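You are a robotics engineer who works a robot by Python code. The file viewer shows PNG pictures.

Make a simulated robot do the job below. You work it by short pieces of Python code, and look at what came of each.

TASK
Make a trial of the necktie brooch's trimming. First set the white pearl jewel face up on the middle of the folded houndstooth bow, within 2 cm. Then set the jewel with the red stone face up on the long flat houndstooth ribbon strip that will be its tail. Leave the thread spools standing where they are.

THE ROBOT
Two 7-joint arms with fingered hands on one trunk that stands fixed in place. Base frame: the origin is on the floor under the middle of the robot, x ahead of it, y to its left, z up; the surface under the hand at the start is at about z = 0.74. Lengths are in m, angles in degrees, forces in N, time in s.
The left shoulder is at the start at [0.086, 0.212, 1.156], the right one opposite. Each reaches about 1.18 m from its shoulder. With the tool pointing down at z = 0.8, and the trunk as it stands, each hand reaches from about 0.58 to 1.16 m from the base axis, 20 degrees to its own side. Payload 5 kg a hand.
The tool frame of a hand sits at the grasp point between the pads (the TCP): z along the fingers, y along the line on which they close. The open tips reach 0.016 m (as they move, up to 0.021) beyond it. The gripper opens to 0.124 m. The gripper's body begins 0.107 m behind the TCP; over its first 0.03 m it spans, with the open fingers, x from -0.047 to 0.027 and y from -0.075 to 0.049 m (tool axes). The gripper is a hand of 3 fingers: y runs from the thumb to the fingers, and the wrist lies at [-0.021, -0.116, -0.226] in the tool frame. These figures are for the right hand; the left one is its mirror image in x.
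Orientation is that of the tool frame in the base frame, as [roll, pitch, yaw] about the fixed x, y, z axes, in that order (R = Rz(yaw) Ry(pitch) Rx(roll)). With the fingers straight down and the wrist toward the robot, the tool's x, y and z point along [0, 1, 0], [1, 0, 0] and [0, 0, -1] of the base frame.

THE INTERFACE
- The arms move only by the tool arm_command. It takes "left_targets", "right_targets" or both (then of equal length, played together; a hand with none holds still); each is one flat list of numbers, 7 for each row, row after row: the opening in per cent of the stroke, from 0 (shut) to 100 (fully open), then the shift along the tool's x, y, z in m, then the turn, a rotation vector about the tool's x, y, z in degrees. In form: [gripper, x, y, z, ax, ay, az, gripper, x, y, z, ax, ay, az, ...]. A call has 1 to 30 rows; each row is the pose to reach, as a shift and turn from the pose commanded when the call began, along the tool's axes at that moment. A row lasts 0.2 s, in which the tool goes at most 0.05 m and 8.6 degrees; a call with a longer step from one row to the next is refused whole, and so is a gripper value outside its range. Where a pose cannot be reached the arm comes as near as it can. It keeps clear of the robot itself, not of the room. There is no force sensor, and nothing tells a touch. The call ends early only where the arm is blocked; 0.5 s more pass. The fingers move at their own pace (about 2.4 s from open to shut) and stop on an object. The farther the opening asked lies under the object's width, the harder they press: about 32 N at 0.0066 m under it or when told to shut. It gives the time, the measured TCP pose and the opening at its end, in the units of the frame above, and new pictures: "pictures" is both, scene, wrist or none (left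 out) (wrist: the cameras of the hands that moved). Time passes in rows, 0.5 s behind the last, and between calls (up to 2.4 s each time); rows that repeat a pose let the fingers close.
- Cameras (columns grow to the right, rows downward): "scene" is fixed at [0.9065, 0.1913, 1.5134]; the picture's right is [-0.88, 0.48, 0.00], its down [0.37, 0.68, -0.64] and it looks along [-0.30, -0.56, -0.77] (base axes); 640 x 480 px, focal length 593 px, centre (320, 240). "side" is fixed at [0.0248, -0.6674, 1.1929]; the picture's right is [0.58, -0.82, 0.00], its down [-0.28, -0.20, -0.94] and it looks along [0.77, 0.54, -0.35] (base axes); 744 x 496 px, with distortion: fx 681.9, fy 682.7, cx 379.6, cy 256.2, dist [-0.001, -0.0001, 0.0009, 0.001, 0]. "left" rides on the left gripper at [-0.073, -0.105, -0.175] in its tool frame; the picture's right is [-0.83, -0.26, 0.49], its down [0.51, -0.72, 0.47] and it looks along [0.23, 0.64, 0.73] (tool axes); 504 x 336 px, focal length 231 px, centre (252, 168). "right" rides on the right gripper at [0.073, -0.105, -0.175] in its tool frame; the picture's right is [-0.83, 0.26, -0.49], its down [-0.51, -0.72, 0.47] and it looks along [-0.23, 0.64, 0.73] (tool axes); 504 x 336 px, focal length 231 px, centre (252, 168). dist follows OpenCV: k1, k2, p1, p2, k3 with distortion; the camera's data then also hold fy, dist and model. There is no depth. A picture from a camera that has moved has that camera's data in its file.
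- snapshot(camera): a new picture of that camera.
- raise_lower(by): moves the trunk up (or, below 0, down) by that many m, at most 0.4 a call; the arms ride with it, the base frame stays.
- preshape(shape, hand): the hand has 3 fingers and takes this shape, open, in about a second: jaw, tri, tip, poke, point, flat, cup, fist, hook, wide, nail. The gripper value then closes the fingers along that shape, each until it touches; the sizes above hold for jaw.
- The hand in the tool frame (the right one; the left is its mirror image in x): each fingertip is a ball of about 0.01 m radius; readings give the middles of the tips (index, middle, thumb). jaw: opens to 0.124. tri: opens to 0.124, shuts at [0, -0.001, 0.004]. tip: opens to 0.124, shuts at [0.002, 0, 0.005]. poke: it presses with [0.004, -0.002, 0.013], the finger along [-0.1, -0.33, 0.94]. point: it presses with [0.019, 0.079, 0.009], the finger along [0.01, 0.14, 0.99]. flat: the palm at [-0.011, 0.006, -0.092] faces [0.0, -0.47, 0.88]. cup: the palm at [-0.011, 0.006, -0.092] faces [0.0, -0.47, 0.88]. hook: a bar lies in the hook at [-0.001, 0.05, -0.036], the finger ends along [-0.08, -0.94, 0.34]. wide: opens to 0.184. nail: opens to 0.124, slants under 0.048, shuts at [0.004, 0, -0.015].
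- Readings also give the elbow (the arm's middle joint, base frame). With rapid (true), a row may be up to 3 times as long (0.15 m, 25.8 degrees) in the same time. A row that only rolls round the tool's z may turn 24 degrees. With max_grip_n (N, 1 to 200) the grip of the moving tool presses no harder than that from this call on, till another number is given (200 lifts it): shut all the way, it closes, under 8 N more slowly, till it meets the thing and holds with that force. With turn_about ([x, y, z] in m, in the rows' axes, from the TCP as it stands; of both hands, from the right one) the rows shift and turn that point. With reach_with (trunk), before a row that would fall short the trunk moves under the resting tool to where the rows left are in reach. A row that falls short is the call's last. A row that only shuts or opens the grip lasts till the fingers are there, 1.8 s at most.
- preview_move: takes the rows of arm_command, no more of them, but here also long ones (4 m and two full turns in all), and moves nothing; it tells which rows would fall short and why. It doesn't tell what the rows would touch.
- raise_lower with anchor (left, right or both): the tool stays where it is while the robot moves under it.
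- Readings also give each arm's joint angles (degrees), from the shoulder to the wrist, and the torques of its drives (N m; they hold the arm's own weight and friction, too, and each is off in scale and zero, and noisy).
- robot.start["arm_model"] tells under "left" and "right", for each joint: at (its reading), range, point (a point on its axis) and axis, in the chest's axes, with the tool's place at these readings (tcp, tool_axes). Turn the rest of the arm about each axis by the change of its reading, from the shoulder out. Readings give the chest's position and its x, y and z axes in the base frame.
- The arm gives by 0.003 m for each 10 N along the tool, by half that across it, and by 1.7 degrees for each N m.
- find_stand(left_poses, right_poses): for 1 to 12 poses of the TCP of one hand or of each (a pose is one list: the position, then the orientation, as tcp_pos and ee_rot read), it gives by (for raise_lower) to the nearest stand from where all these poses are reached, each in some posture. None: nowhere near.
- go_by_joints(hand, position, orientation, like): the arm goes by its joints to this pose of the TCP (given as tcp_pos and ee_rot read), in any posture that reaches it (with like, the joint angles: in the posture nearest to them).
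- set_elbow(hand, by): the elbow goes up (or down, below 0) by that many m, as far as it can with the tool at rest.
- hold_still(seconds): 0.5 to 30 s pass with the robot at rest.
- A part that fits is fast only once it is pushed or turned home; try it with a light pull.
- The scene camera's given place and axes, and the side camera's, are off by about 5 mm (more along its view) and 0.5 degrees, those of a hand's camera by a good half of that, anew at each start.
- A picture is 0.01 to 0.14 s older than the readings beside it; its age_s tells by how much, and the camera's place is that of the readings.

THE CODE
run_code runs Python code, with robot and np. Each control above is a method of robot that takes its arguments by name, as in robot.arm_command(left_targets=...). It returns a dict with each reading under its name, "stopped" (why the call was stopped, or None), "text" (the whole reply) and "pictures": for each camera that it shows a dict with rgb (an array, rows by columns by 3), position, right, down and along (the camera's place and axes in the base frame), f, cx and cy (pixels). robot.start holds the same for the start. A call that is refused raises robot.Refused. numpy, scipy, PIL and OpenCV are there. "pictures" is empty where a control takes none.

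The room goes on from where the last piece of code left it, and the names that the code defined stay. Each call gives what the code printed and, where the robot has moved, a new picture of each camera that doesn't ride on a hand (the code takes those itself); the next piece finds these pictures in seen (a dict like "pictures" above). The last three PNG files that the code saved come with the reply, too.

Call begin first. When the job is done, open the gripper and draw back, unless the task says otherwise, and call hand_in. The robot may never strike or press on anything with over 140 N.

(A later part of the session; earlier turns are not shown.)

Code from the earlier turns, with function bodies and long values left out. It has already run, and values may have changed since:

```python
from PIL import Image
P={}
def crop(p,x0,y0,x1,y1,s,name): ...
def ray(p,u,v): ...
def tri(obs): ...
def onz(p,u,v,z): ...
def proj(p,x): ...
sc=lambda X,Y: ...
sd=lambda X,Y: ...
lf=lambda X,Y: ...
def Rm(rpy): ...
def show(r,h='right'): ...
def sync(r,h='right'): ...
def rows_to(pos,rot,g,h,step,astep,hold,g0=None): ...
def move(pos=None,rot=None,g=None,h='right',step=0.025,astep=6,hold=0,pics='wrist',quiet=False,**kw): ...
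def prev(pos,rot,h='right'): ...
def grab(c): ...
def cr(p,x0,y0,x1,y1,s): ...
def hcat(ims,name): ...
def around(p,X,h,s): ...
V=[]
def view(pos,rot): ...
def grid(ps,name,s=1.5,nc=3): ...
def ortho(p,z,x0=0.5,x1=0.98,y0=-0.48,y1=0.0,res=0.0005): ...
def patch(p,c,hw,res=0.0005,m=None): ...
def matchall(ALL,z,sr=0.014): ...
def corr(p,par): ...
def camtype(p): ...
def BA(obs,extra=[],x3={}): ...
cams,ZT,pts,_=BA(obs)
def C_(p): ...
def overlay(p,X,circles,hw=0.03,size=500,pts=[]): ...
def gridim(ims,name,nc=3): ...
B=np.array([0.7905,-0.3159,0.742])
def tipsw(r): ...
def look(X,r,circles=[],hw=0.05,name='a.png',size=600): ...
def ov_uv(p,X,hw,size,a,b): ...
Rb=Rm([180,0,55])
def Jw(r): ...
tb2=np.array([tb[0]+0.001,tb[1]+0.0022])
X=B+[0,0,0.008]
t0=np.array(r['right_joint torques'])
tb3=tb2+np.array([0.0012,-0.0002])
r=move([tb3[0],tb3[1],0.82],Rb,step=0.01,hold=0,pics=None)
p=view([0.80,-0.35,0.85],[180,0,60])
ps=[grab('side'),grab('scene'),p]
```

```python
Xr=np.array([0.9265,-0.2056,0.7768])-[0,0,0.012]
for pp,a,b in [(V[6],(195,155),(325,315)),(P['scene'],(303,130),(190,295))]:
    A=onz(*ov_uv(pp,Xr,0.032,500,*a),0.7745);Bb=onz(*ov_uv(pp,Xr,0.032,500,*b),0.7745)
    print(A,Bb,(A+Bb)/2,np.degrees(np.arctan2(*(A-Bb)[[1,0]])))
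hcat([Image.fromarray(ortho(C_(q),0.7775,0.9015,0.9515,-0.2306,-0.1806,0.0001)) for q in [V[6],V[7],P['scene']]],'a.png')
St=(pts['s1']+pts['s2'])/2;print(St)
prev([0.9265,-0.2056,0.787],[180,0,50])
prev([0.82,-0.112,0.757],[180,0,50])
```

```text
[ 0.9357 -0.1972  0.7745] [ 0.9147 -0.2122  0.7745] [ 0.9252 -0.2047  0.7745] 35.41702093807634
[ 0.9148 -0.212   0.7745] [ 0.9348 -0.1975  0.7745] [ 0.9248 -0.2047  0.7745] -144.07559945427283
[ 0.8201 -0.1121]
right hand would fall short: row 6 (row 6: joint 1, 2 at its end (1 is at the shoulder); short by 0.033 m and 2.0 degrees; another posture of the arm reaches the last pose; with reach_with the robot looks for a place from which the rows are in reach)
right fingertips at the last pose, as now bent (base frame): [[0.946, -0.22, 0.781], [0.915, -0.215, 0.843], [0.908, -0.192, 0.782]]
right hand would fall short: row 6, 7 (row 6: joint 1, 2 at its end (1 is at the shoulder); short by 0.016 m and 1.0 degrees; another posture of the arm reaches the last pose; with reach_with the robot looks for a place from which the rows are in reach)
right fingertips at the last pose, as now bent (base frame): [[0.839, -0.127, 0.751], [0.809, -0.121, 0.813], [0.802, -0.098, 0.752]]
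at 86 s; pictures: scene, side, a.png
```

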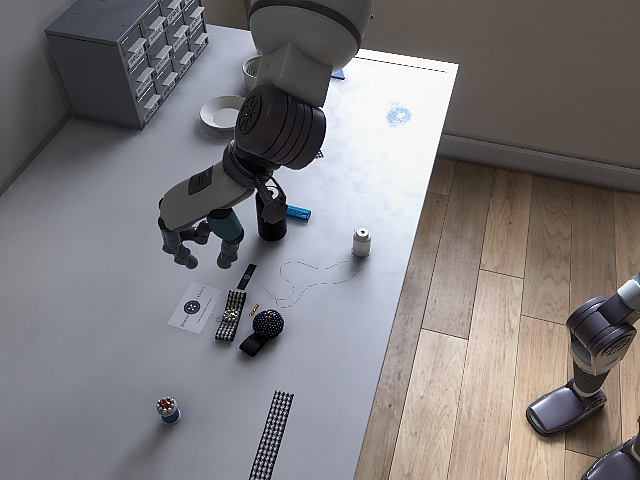

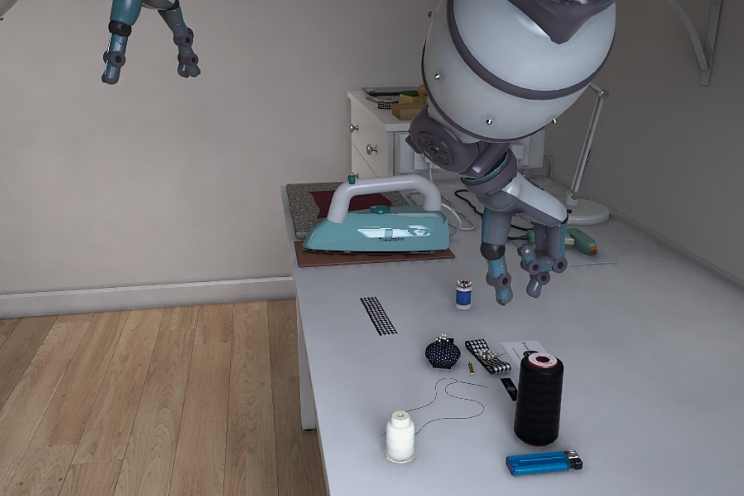

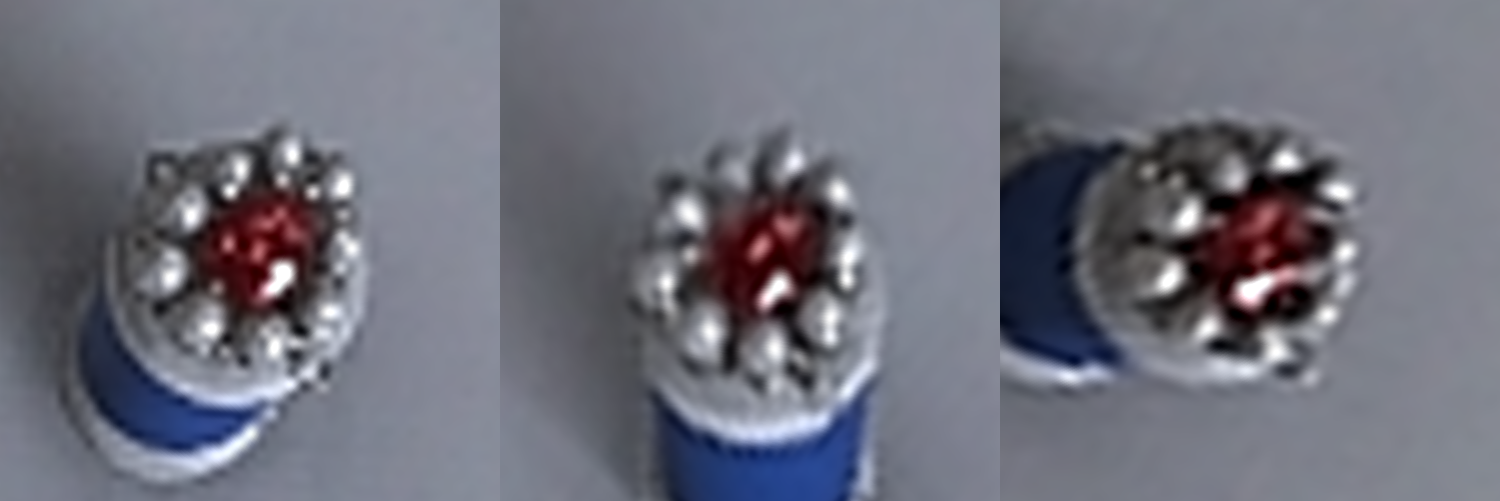

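```python
r=move([0.82,-0.30,0.88],[180,0,60],g=30,pics=None)
r=robot.raise_lower(by=-0.10,anchor='right');print(r['text'])
sync(r,'left')
prev([0.9265,-0.2056,0.787],[180,0,55])
prev([0.82,-0.112,0.757],[180,0,50])
```

```text
t 87.1 stop None pos [0.8215, -0.3004, 0.8795] rot [-179.9, 0.3, 59.9] w 0.0338 tips [[0.002, 0.0285, 0.0048], [-0.0123, -0.0041, -0.057], [0.0002, -0.0292, 0.0044]] q [-43.4, 135.9, 48.7, 99.6, 56.8, -60.2, 100.2]
time_s: 89.3
left_tcp_pos: [0.7005, 0.2213, 1.0013]
left_ee_rot: [180.0, 0.0, 90.0]
left_width: 0.1238
left_shape: jaw
left_fingertips: [[-0.0098, 0.0706, 0.004], [0.0162, 0.0724, 0.005], [-0.0003, -0.0717, 0.0024]]
left_joint angles: [86.7, 42.0, -28.1, 123.0, 47.6, -109.6, 44.4]
left_joint torques: [33.95, 8.97, 13.59, 1.44, -0.96, 0.93, 0.46]
left_elbow: [0.4029, 0.5208, 0.9308]
right_tcp_pos: [0.8215, -0.3019, 0.88]
right_ee_rot: [180.0, 0.2, 59.9]
right_width: 0.0338
right_shape: tip
right_fingertips: [[0.002, 0.0285, 0.0048], [-0.0123, -0.0041, -0.057], [0.0002, -0.0292, 0.0044]]
right_joint angles: [-30.4, 132.2, 52.1, 104.3, 62.7, -66.4, 94.3]
right_joint torques: [39.04, 8.98, 13.59, -5.82, -1.35, 0.04, 0.22]
right_elbow: [0.4084, -0.544, 1.2574]
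trunk travel left (down, up): [-0.32, 0.243]
chest position: [0.0743, -0.0005, 1.1401]
chest axes: [[0.8291, 0.0, -0.5592], [0.0, 1.0, 0.0], [0.5592, 0.0, 0.8291]]
every row is in reach
right fingertips at the last pose, as now bent (base frame): [[0.951, -0.222, 0.78], [0.917, -0.215, 0.842], [0.904, -0.19, 0.781]]
right hand would fall short: row 6 (row 6: joint 1, 2 at its end (1 is at the shoulder); short by 0.01 m and 1.0 degrees; another posture of the arm reaches the last pose; with reach_with the robot looks for a place from which the rows are in reach)
right fingertips at the last pose, as now bent (base frame): [[0.843, -0.131, 0.75], [0.809, -0.121, 0.812], [0.799, -0.095, 0.751]]
at 89 s; pictures: scene, side
```

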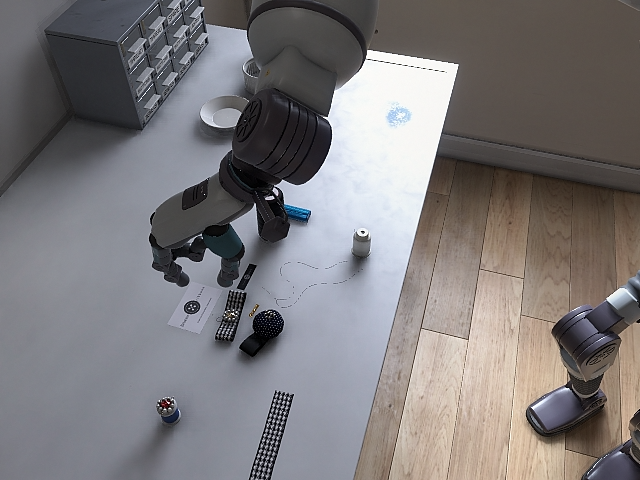

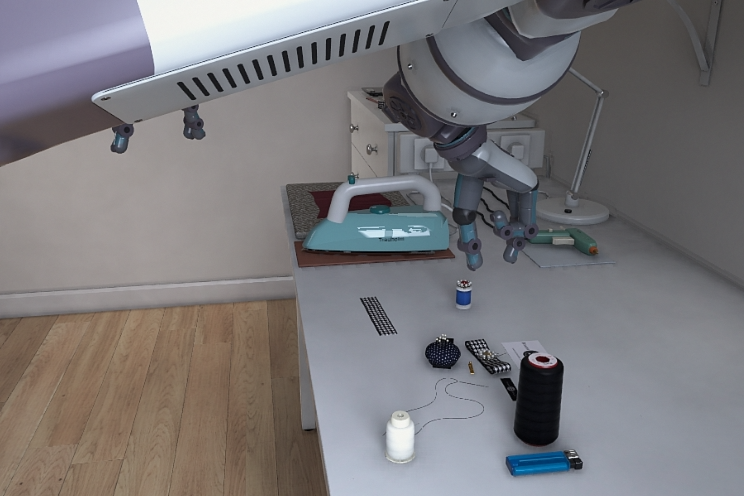

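```python
r=robot.set_elbow(hand='right',by=-0.07);show(r);print(r['right_elbow'],r['chest position'])
prev([0.9265,-0.2056,0.787],[180,0,55])
prev([0.82,-0.112,0.757],[180,0,50])
prev([0.82,-0.112,0.757],[180,0,60])
prev([0.805,-0.129,0.757],[180,0,55])
```

```text
t 90.6 stop None pos [0.8222, -0.2991, 0.8825] rot [179.7, 0.0, 60.0] w 0.0338 tips [[0.002, 0.0285, 0.0048], [-0.0123, -0.0041, -0.057], [0.0002, -0.0292, 0.0044]] q [-43.4, 127.6, 70.5, 104.3, 57.2, -75.3, 88.8]
[0.4052, -0.5687, 1.1881] [0.0737, -0.0006, 1.1423]
every row is in reach
right fingertips at the last pose, as now bent (base frame): [[0.951, -0.222, 0.78], [0.917, -0.215, 0.842], [0.904, -0.19, 0.781]]
right hand would fall short: row 6 (row 6: joint 1, 2 at its end (1 is at the shoulder); short by 0.01 m and 1.0 degrees; another posture of the arm reaches the last pose; with reach_with the robot looks for a place from which the rows are in reach)
right fingertips at the last pose, as now bent (base frame): [[0.843, -0.131, 0.75], [0.809, -0.121, 0.812], [0.799, -0.095, 0.751]]
every row is in reach
right fingertips at the last pose, as now bent (base frame): [[0.846, -0.126, 0.75], [0.811, -0.123, 0.812], [0.796, -0.099, 0.751]]
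every row is in reach
right fingertips at the last pose, as now bent (base frame): [[0.829, -0.146, 0.75], [0.795, -0.139, 0.812], [0.782, -0.114, 0.751]]
at 91 s; pictures: scene, side
```

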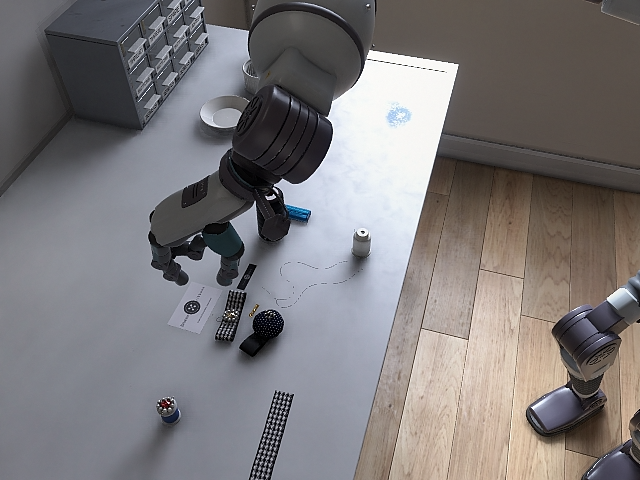

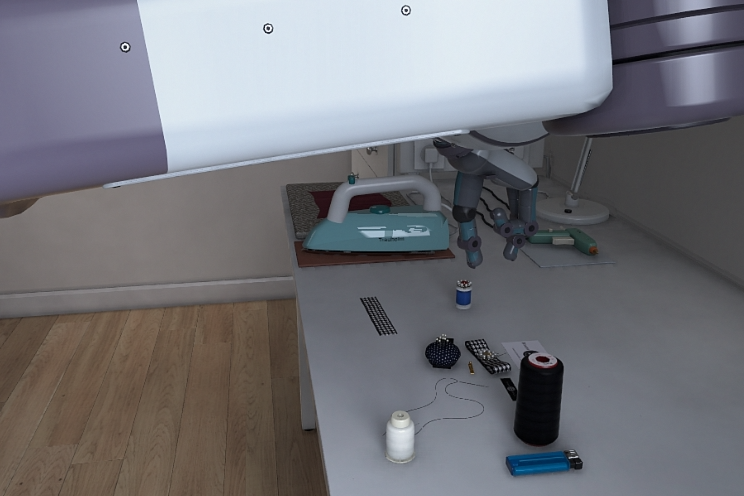

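```python
Rr=Rm([180,0,62])
Rd=np.array([0.9262,-0.2058,0.7778])
off=Rr.apply([0.001,0.0,0])
tr=Rd-off
r=move([tr[0],tr[1],0.86],Rr,g=30,pics=None)
r=move([tr[0],tr[1],0.815],Rr,step=0.008,hold=2,pics=None)
r=robot.hold_still(seconds=0.6);show(r)
X=Rd+[0,0,0.012]
ps=look(X,r,[(Rd,0.0097,'lime')],0.05)
hcat([overlay(p,X,[],0.05,600) for p in ps],'b.png')
```

```text
t 92.5 stop None pos [0.9259, -0.2073, 0.8582] rot [-179.7, 0.1, 61.8] w 0.0338 tips [[0.002, 0.0285, 0.0048], [-0.0123, -0.0041, -0.057], [0.0002, -0.0292, 0.0044]] q [-46.8, 144.2, 71.1, 85.1, 60.9, -71.2, 86.1]
t 94.2 stop None pos [0.9254, -0.2085, 0.813] rot [-179.8, 0.2, 61.6] w 0.0338 tips [[0.002, 0.0285, 0.0048], [-0.0123, -0.0041, -0.057], [0.0002, -0.0292, 0.0044]] q [-49.3, 144.7, 69.3, 84.6, 58.6, -68.5, 88.5]
t 94.8 stop None pos [0.9255, -0.2086, 0.813] rot [-179.8, 0.1, 61.8] w 0.0338 tips [[0.002, 0.0285, 0.0048], [-0.0123, -0.0041, -0.057], [0.0002, -0.0292, 0.0044]] q [-49.3, 144.6, 69.3, 84.6, 58.5, -68.5, 88.5]
tips [ 0.9515 -0.2203  0.8081] [ 0.8998 -0.1946  0.8087] mid [ 0.9257 -0.2075  0.8084]
at 95 s; pictures: scene, side, a.png, b.png
```

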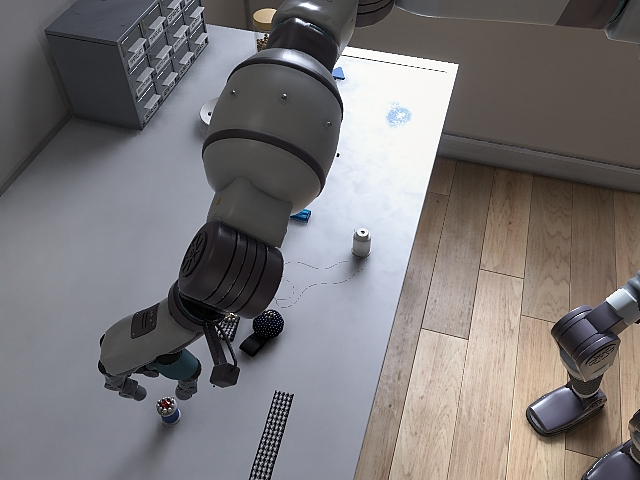

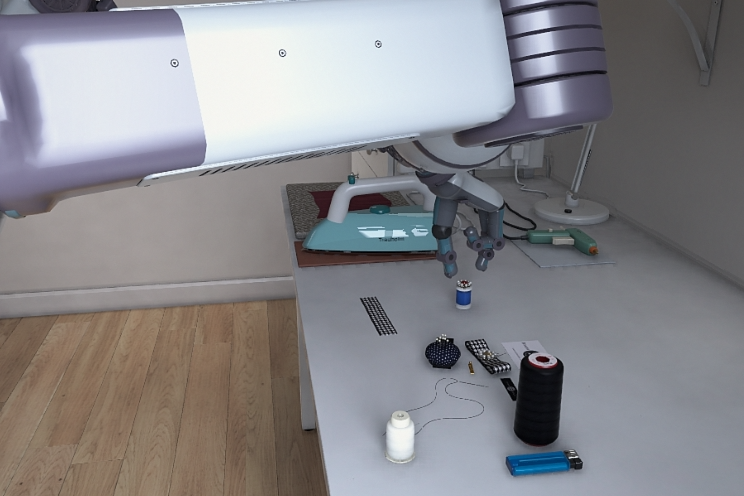

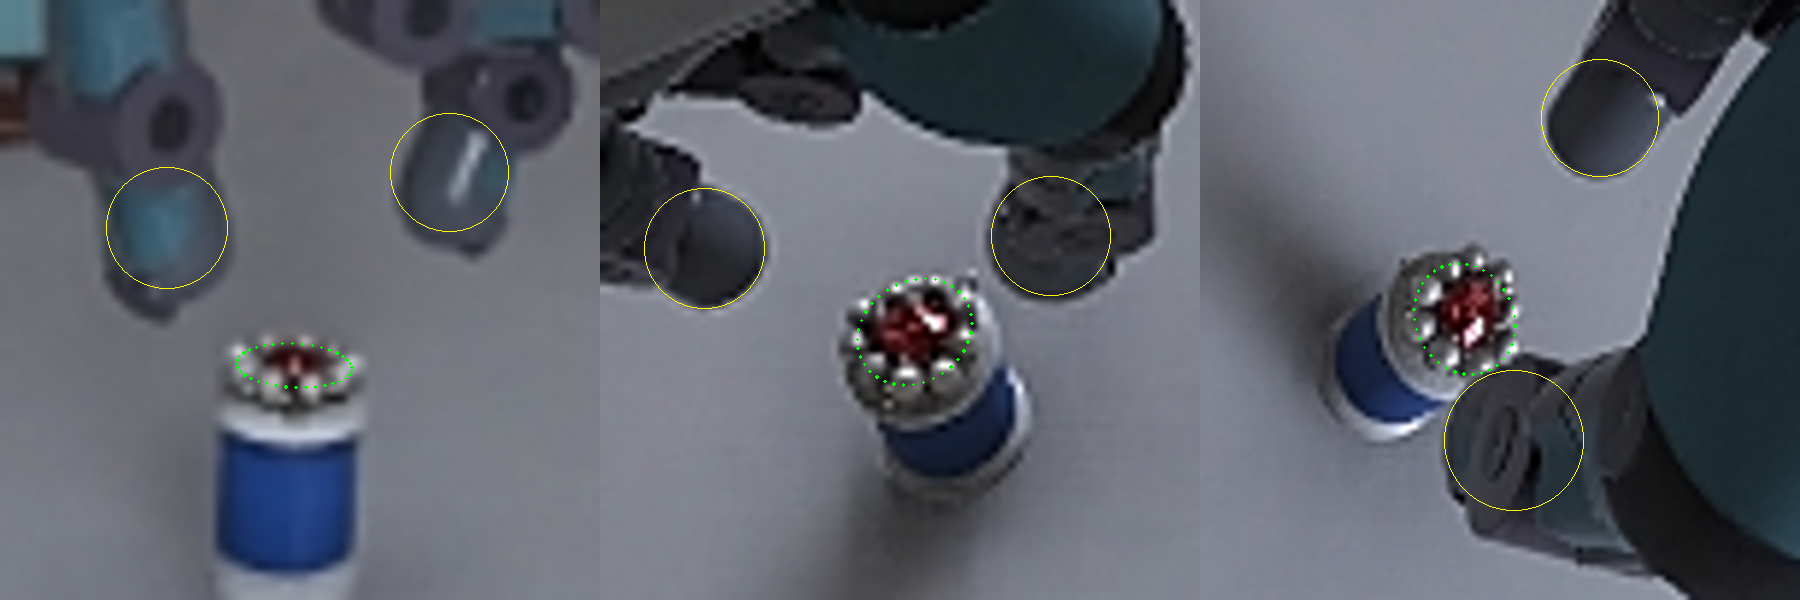

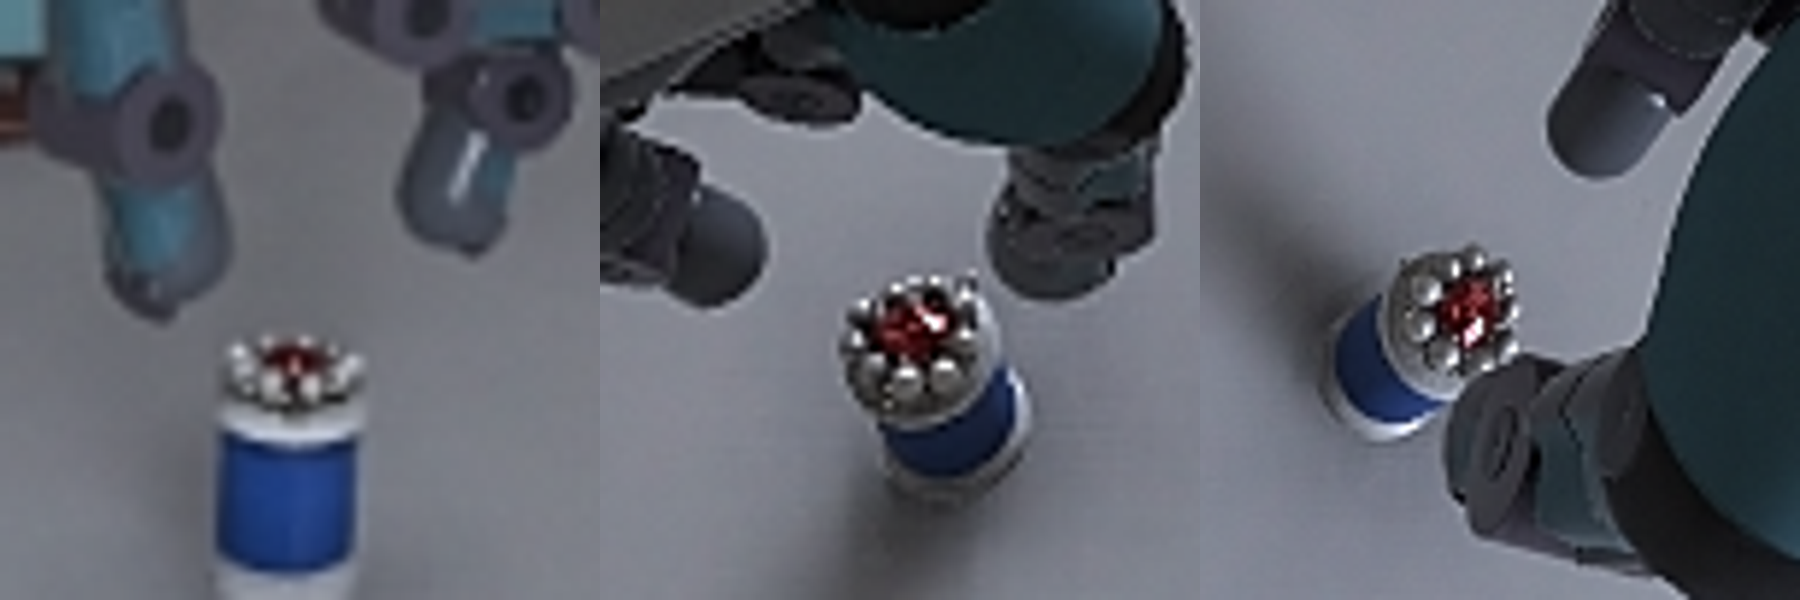

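```python
tr2=tr[:2]+np.array([0.0006,0.002])
r=move([tr2[0],tr2[1],0.798],Rr,step=0.004,hold=1,pics=None)
r=move([tr2[0],tr2[1],0.7902],Rr,step=0.002,hold=2,pics=None)
r=robot.hold_still(seconds=0.6);show(r)
X=Rd
ps=look(X,r,[(Rd,0.0097,'lime')],0.045)
hcat([overlay(p,X,[],0.045,600) for p in ps],'b.png')
```

```text
t 96.3 stop None pos [0.9259, -0.2065, 0.7968] rot [-179.8, 0.1, 61.8] w 0.0338 tips [[0.002, 0.0285, 0.0048], [-0.0123, -0.0041, -0.057], [0.0002, -0.0292, 0.0044]] q [-50.2, 145.2, 68.7, 84.0, 57.8, -67.6, 89.3]
t 97.5 stop None pos [0.9278, -0.2069, 0.7885] rot [-179.8, 0.1, 61.8] w 0.0338 tips [[0.002, 0.0285, 0.0048], [-0.0123, -0.0041, -0.057], [0.0002, -0.0292, 0.0044]] q [-51.6, 145.3, 69.5, 83.5, 56.8, -67.5, 89.3]
t 98.1 stop None pos [0.9277, -0.2069, 0.7885] rot [-179.8, 0.1, 61.8] w 0.0338 tips [[0.002, 0.0285, 0.0048], [-0.0123, -0.0041, -0.057], [0.0002, -0.0292, 0.0044]] q [-51.6, 145.3, 69.5, 83.5, 56.8, -67.5, 89.3]
tips [ 0.9537 -0.2186  0.7836] [ 0.902  -0.1929  0.7842] mid [ 0.9279 -0.2058  0.7839]
at 98 s; pictures: scene, side, a.png, b.png
```

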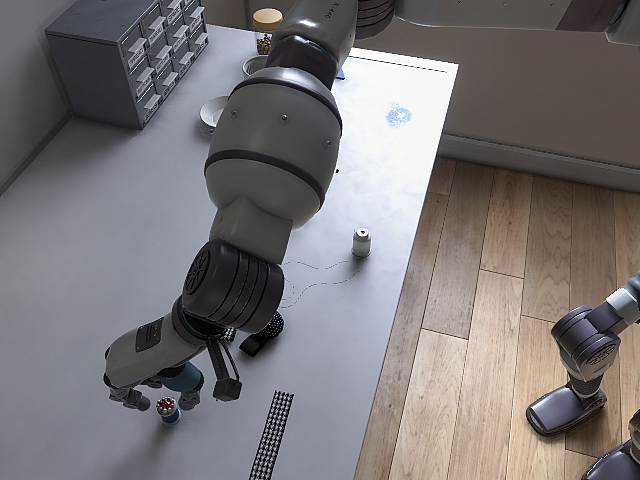

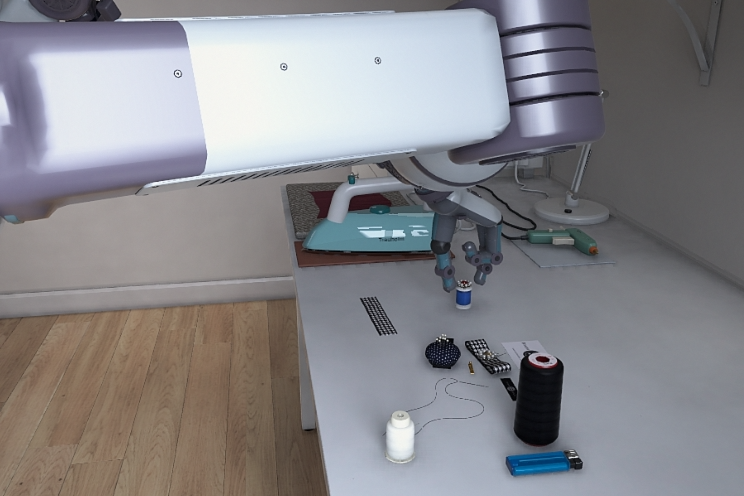

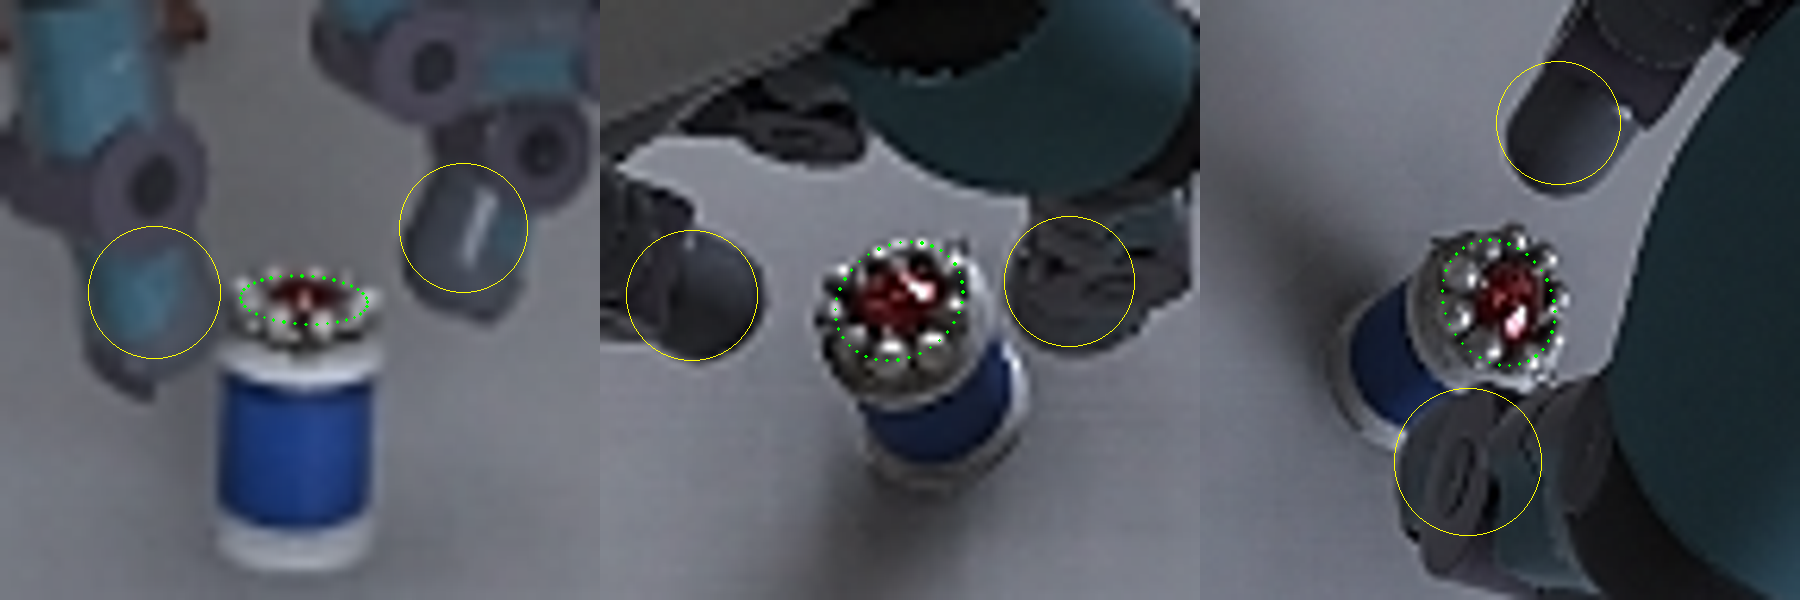

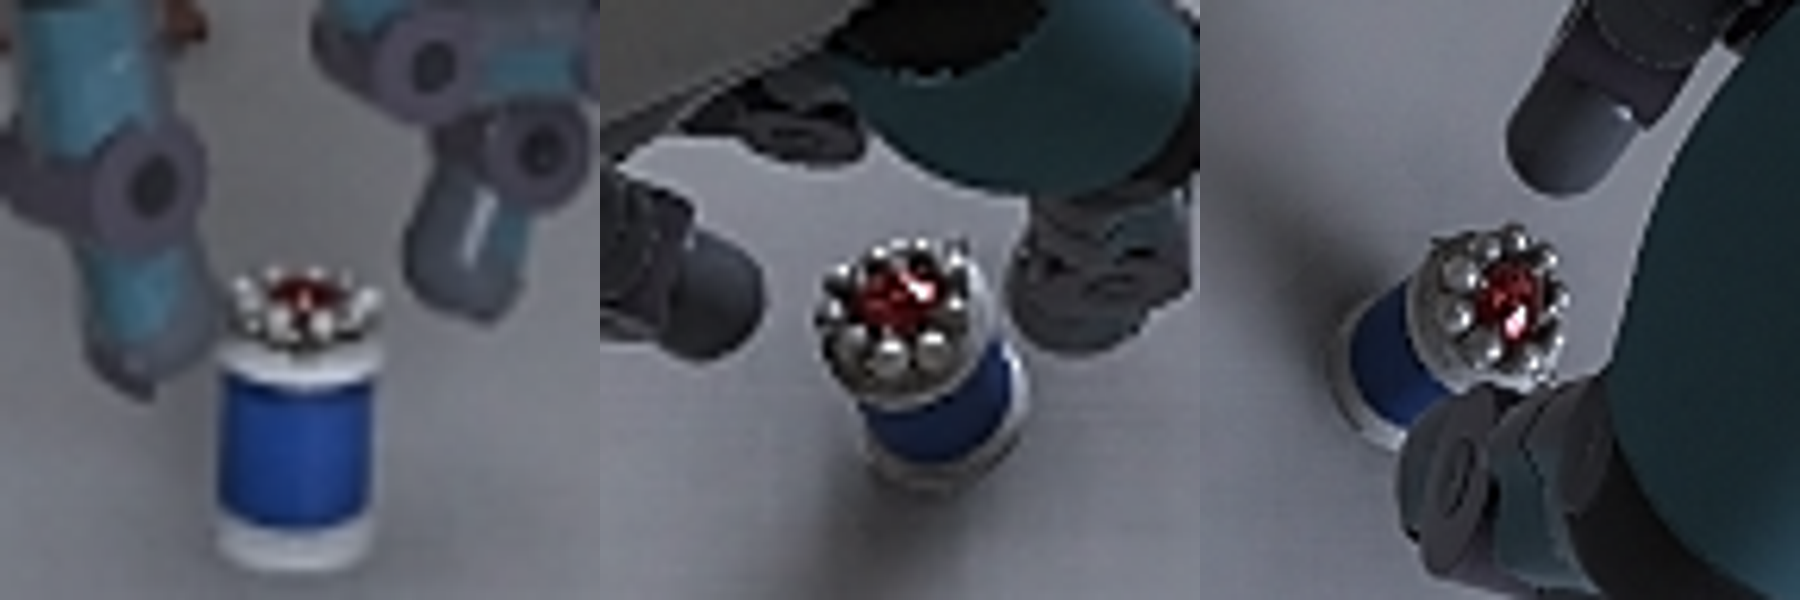

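```python
r=move(g=0,hold=10,pics=None,max_grip_n=4)
r=robot.hold_still(seconds=0.6);show(r)
ps=look(X,r,[(Rd,0.0097,'lime')],0.045)
hcat([overlay(p,X,[],0.045,600) for p in ps],'b.png')
```

```text
t 101.1 stop None pos [0.9277, -0.2069, 0.7887] rot [-179.8, 0.1, 61.8] w 0.0206 tips [[0.0025, 0.0186, 0.0048], [-0.0119, -0.0045, -0.0671], [0.0002, -0.021, 0.0022]] q [-51.6, 145.3, 69.5, 83.5, 56.8, -67.5, 89.3]
t 101.7 stop None pos [0.9277, -0.2069, 0.7887] rot [-179.8, 0.1, 61.8] w 0.0206 tips [[0.0025, 0.0186, 0.0048], [-0.0119, -0.0045, -0.0671], [0.0002, -0.021, 0.0022]] q [-51.6, 145.3, 69.5, 83.5, 56.8, -67.5, 89.3]
tips [ 0.9453 -0.2135  0.7838] [ 0.9093 -0.1968  0.7866] mid [ 0.9273 -0.2051  0.7852]
at 102 s; pictures: scene, side, a.png, b.png
```

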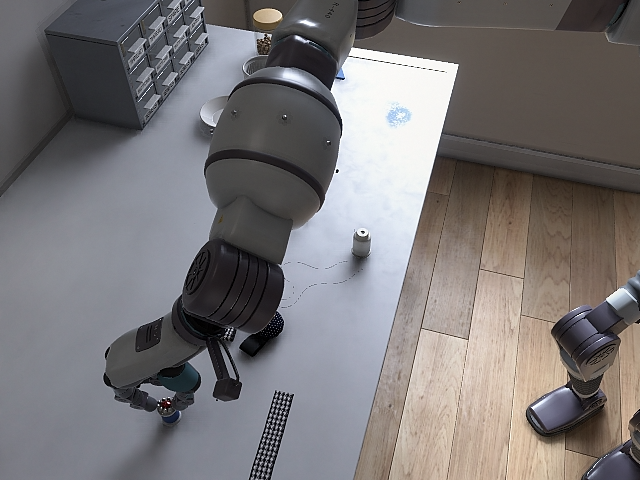

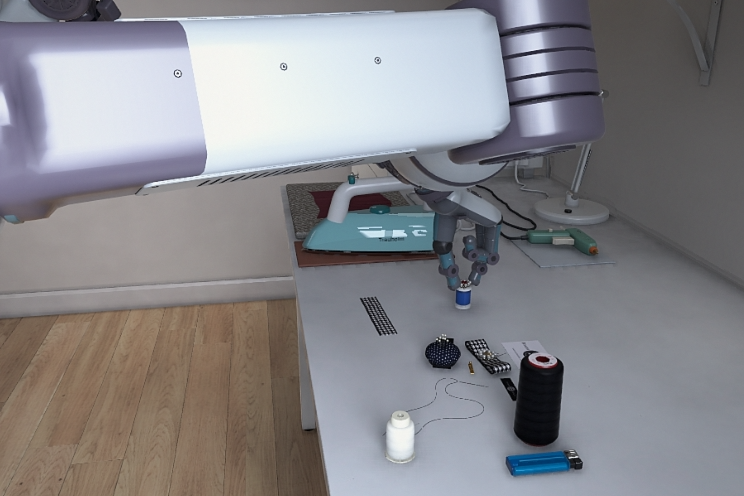

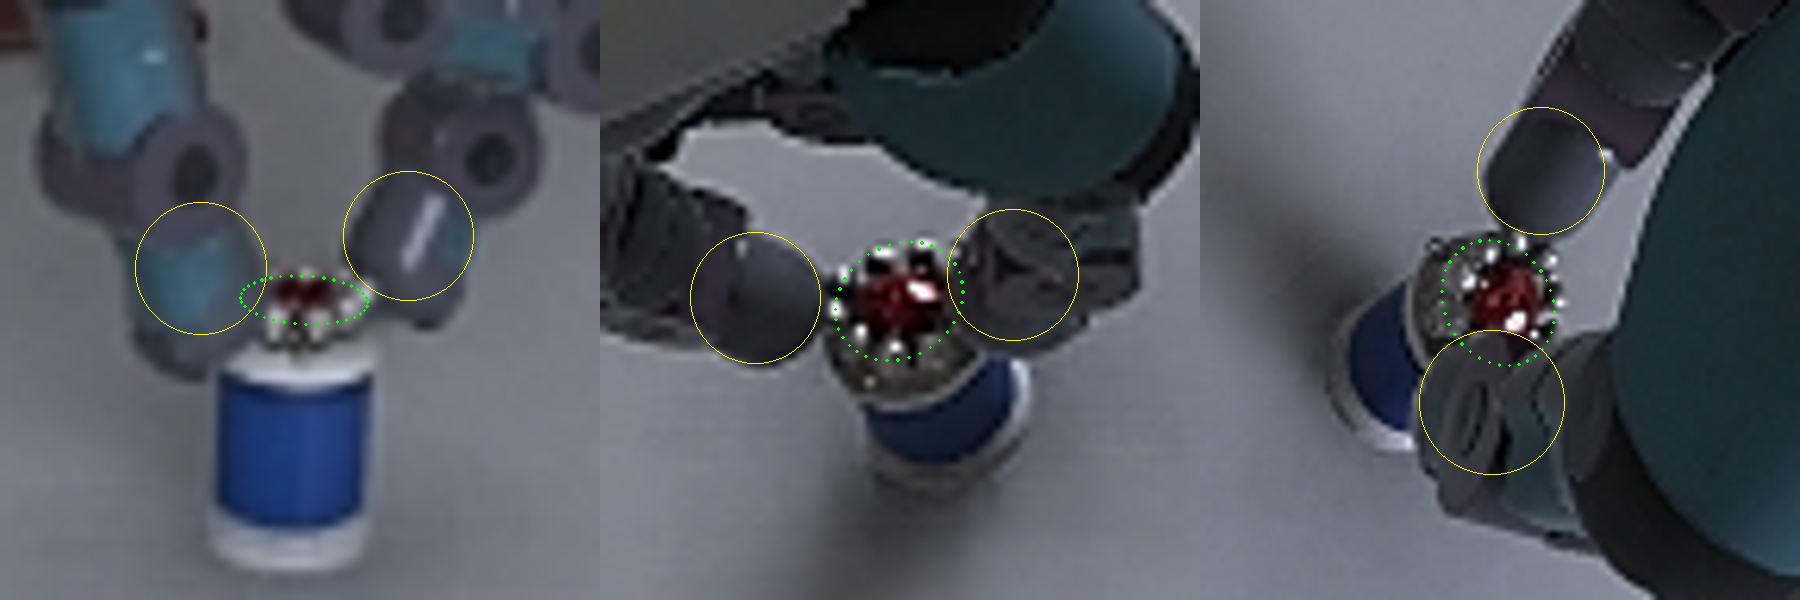

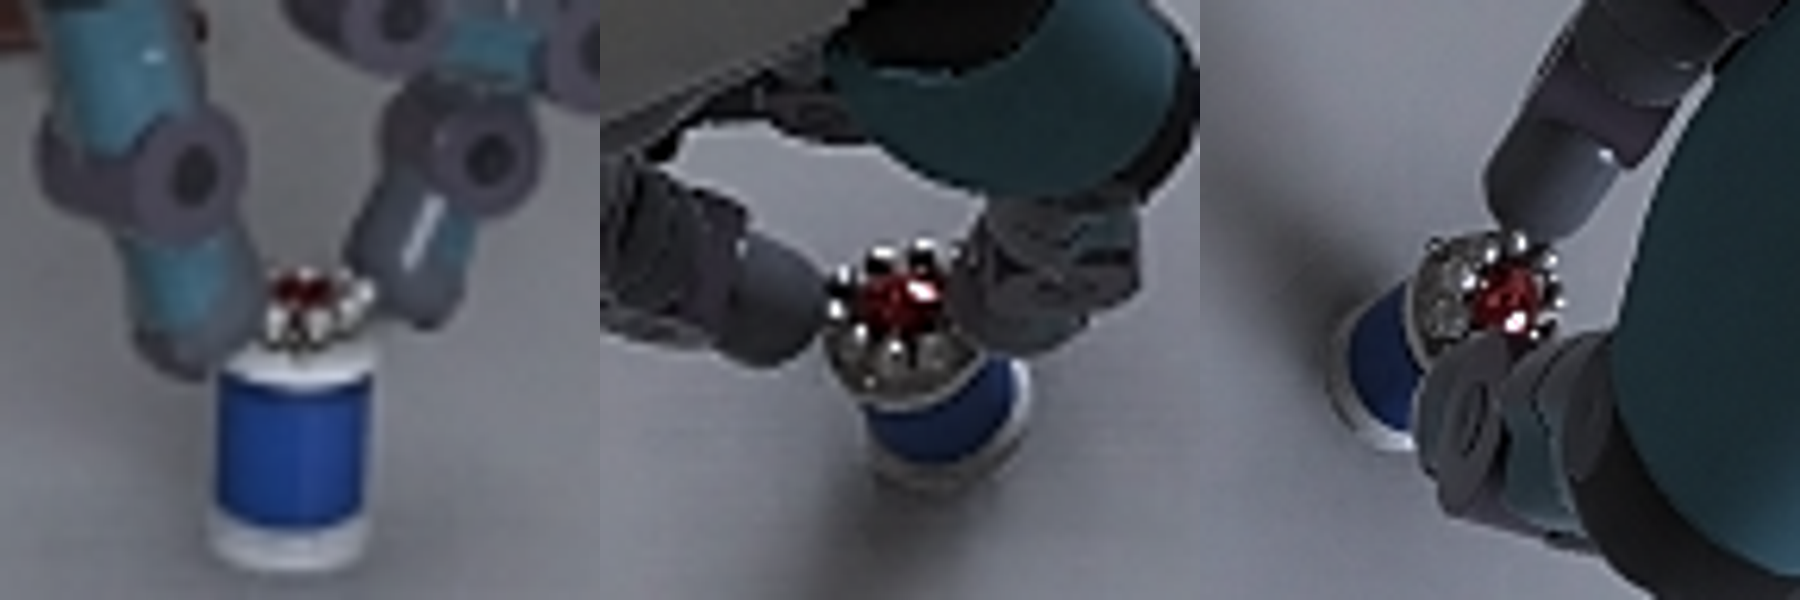

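```python
r=move([tr2[0],tr2[1],0.7945],Rr,step=0.0015,hold=2,pics=None)
r=robot.hold_still(seconds=1.0);show(r)
ps=look(X,r,[(Rd,0.0097,'lime')],0.045)
hcat([overlay(p,X,[],0.045,600) for p in ps],'b.png')
```

```text
t 103.0 stop None pos [0.9256, -0.2063, 0.7926] rot [-179.8, 0.1, 61.8] w 0.0191 tips [[0.0025, 0.0169, 0.0049], [-0.0119, -0.0045, -0.0671], [-0.0007, -0.0187, 0.0029]] q [-51.3, 145.2, 69.6, 83.7, 57.1, -67.7, 89.2]
t 104.0 stop None pos [0.9257, -0.2063, 0.7926] rot [-179.8, 0.1, 61.8] w 0.0188 tips [[0.0025, 0.0169, 0.0049], [-0.0119, -0.0045, -0.0671], [-0.0007, -0.0187, 0.0029]] q [-51.2, 145.2, 69.6, 83.7, 57.1, -67.7, 89.1]
tips [ 0.9418 -0.2121  0.7876] [ 0.9089 -0.1981  0.7898] mid [ 0.9253 -0.2051  0.7887]
at 104 s; pictures: scene, side, a.png, b.png
```

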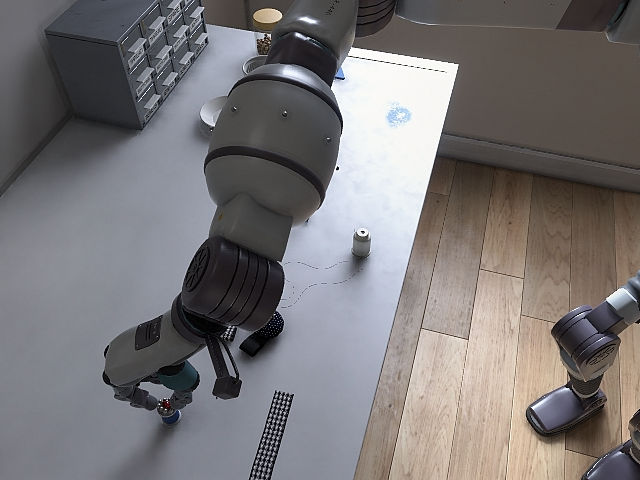

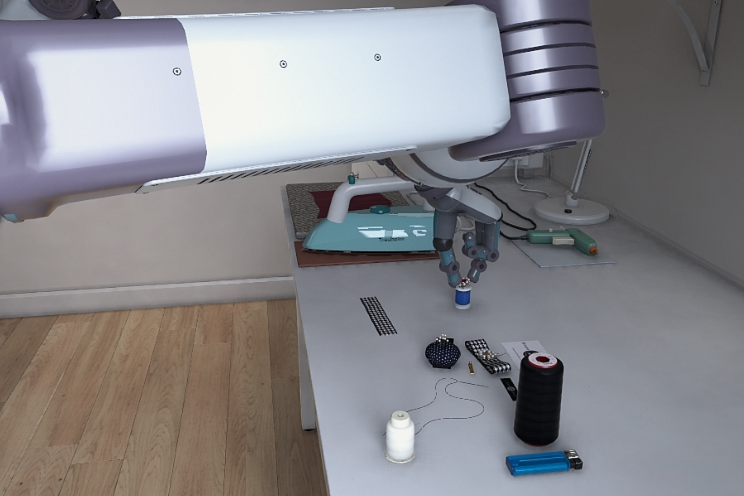

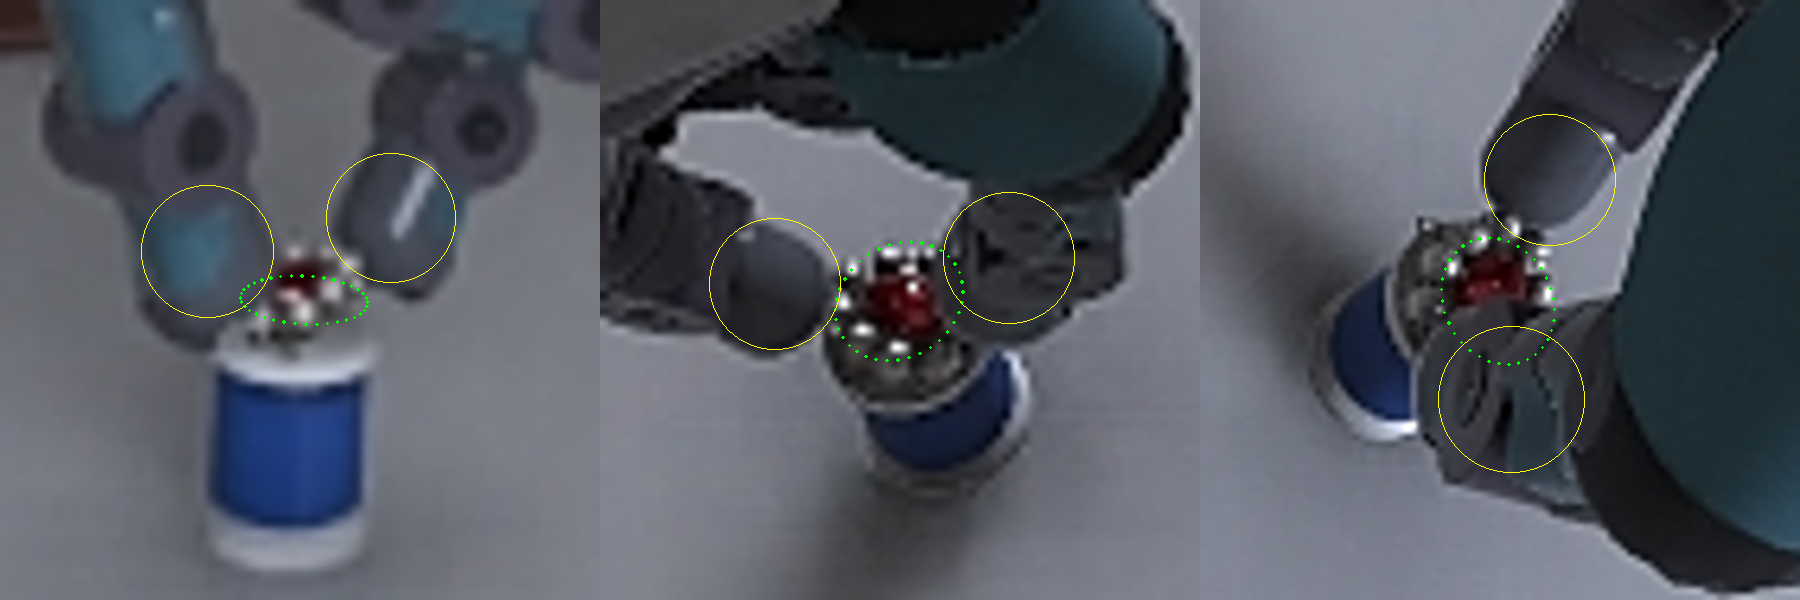

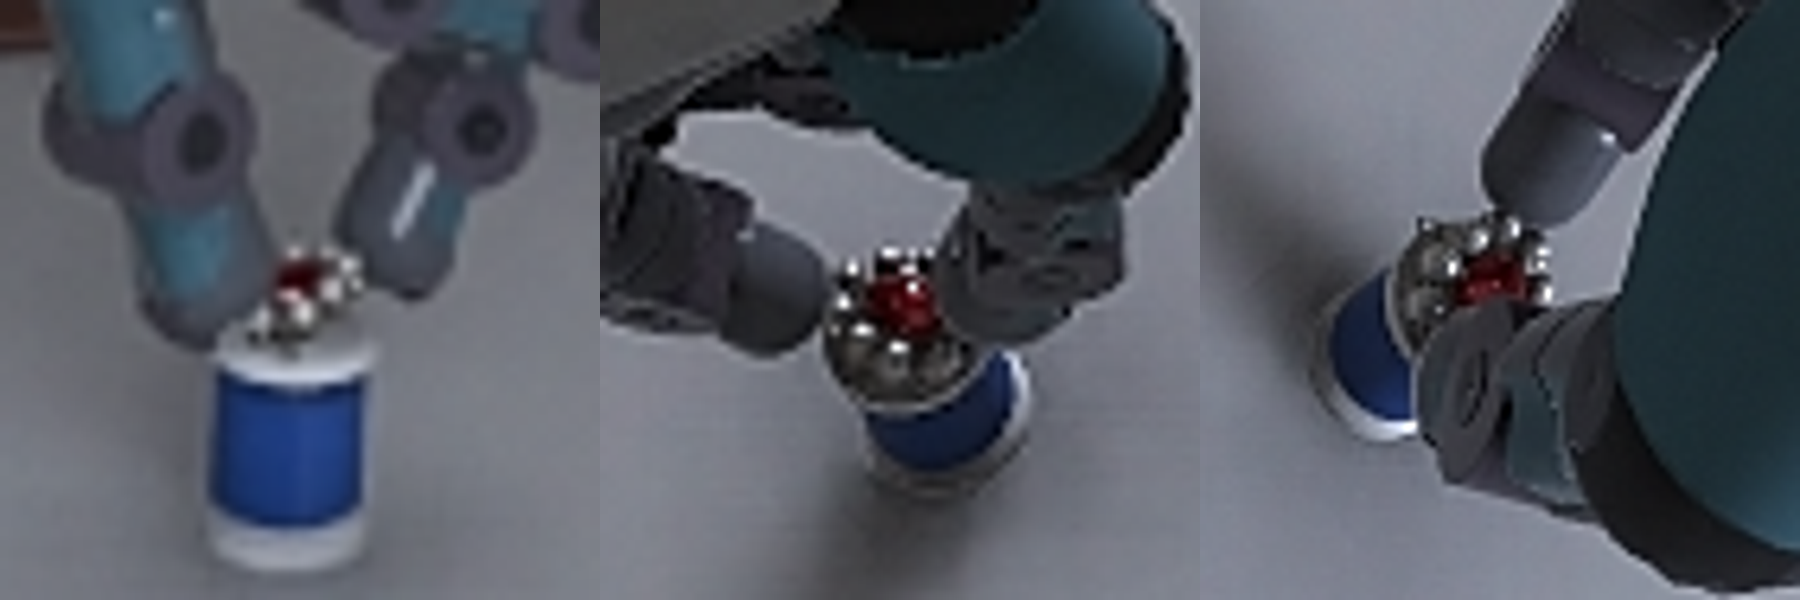

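```python
print(r['right_joint torques'])
r=move([tr2[0],tr2[1],0.7912],Rr,step=0.001,hold=1,pics=None);print(r['right_joint torques'])
ps=look(X,r,[(Rd,0.0097,'lime')],0.045)
hcat([overlay(p,X,[],0.045,600) for p in ps],'a.png')
```

```text
[46.42, 1.78, 13.44, -4.18, -1.35, 0.03, 0.26]
t 105.0 stop None pos [0.9277, -0.2056, 0.7934] rot [-179.8, 0.0, 61.8] w 0.019 tips [[0.0025, 0.0169, 0.0049], [-0.0119, -0.0045, -0.0671], [-0.0007, -0.0187, 0.0029]] q [-51.3, 145.3, 69.5, 83.7, 57.1, -67.6, 89.2]
[44.05, 2.07, 12.03, -3.43, -0.92, 0.01, 0.18]
tips [ 0.9438 -0.2114  0.7884] [ 0.9109 -0.1974  0.7906] mid [ 0.9273 -0.2044  0.7895]
at 105 s; pictures: scene, side, a.png
```

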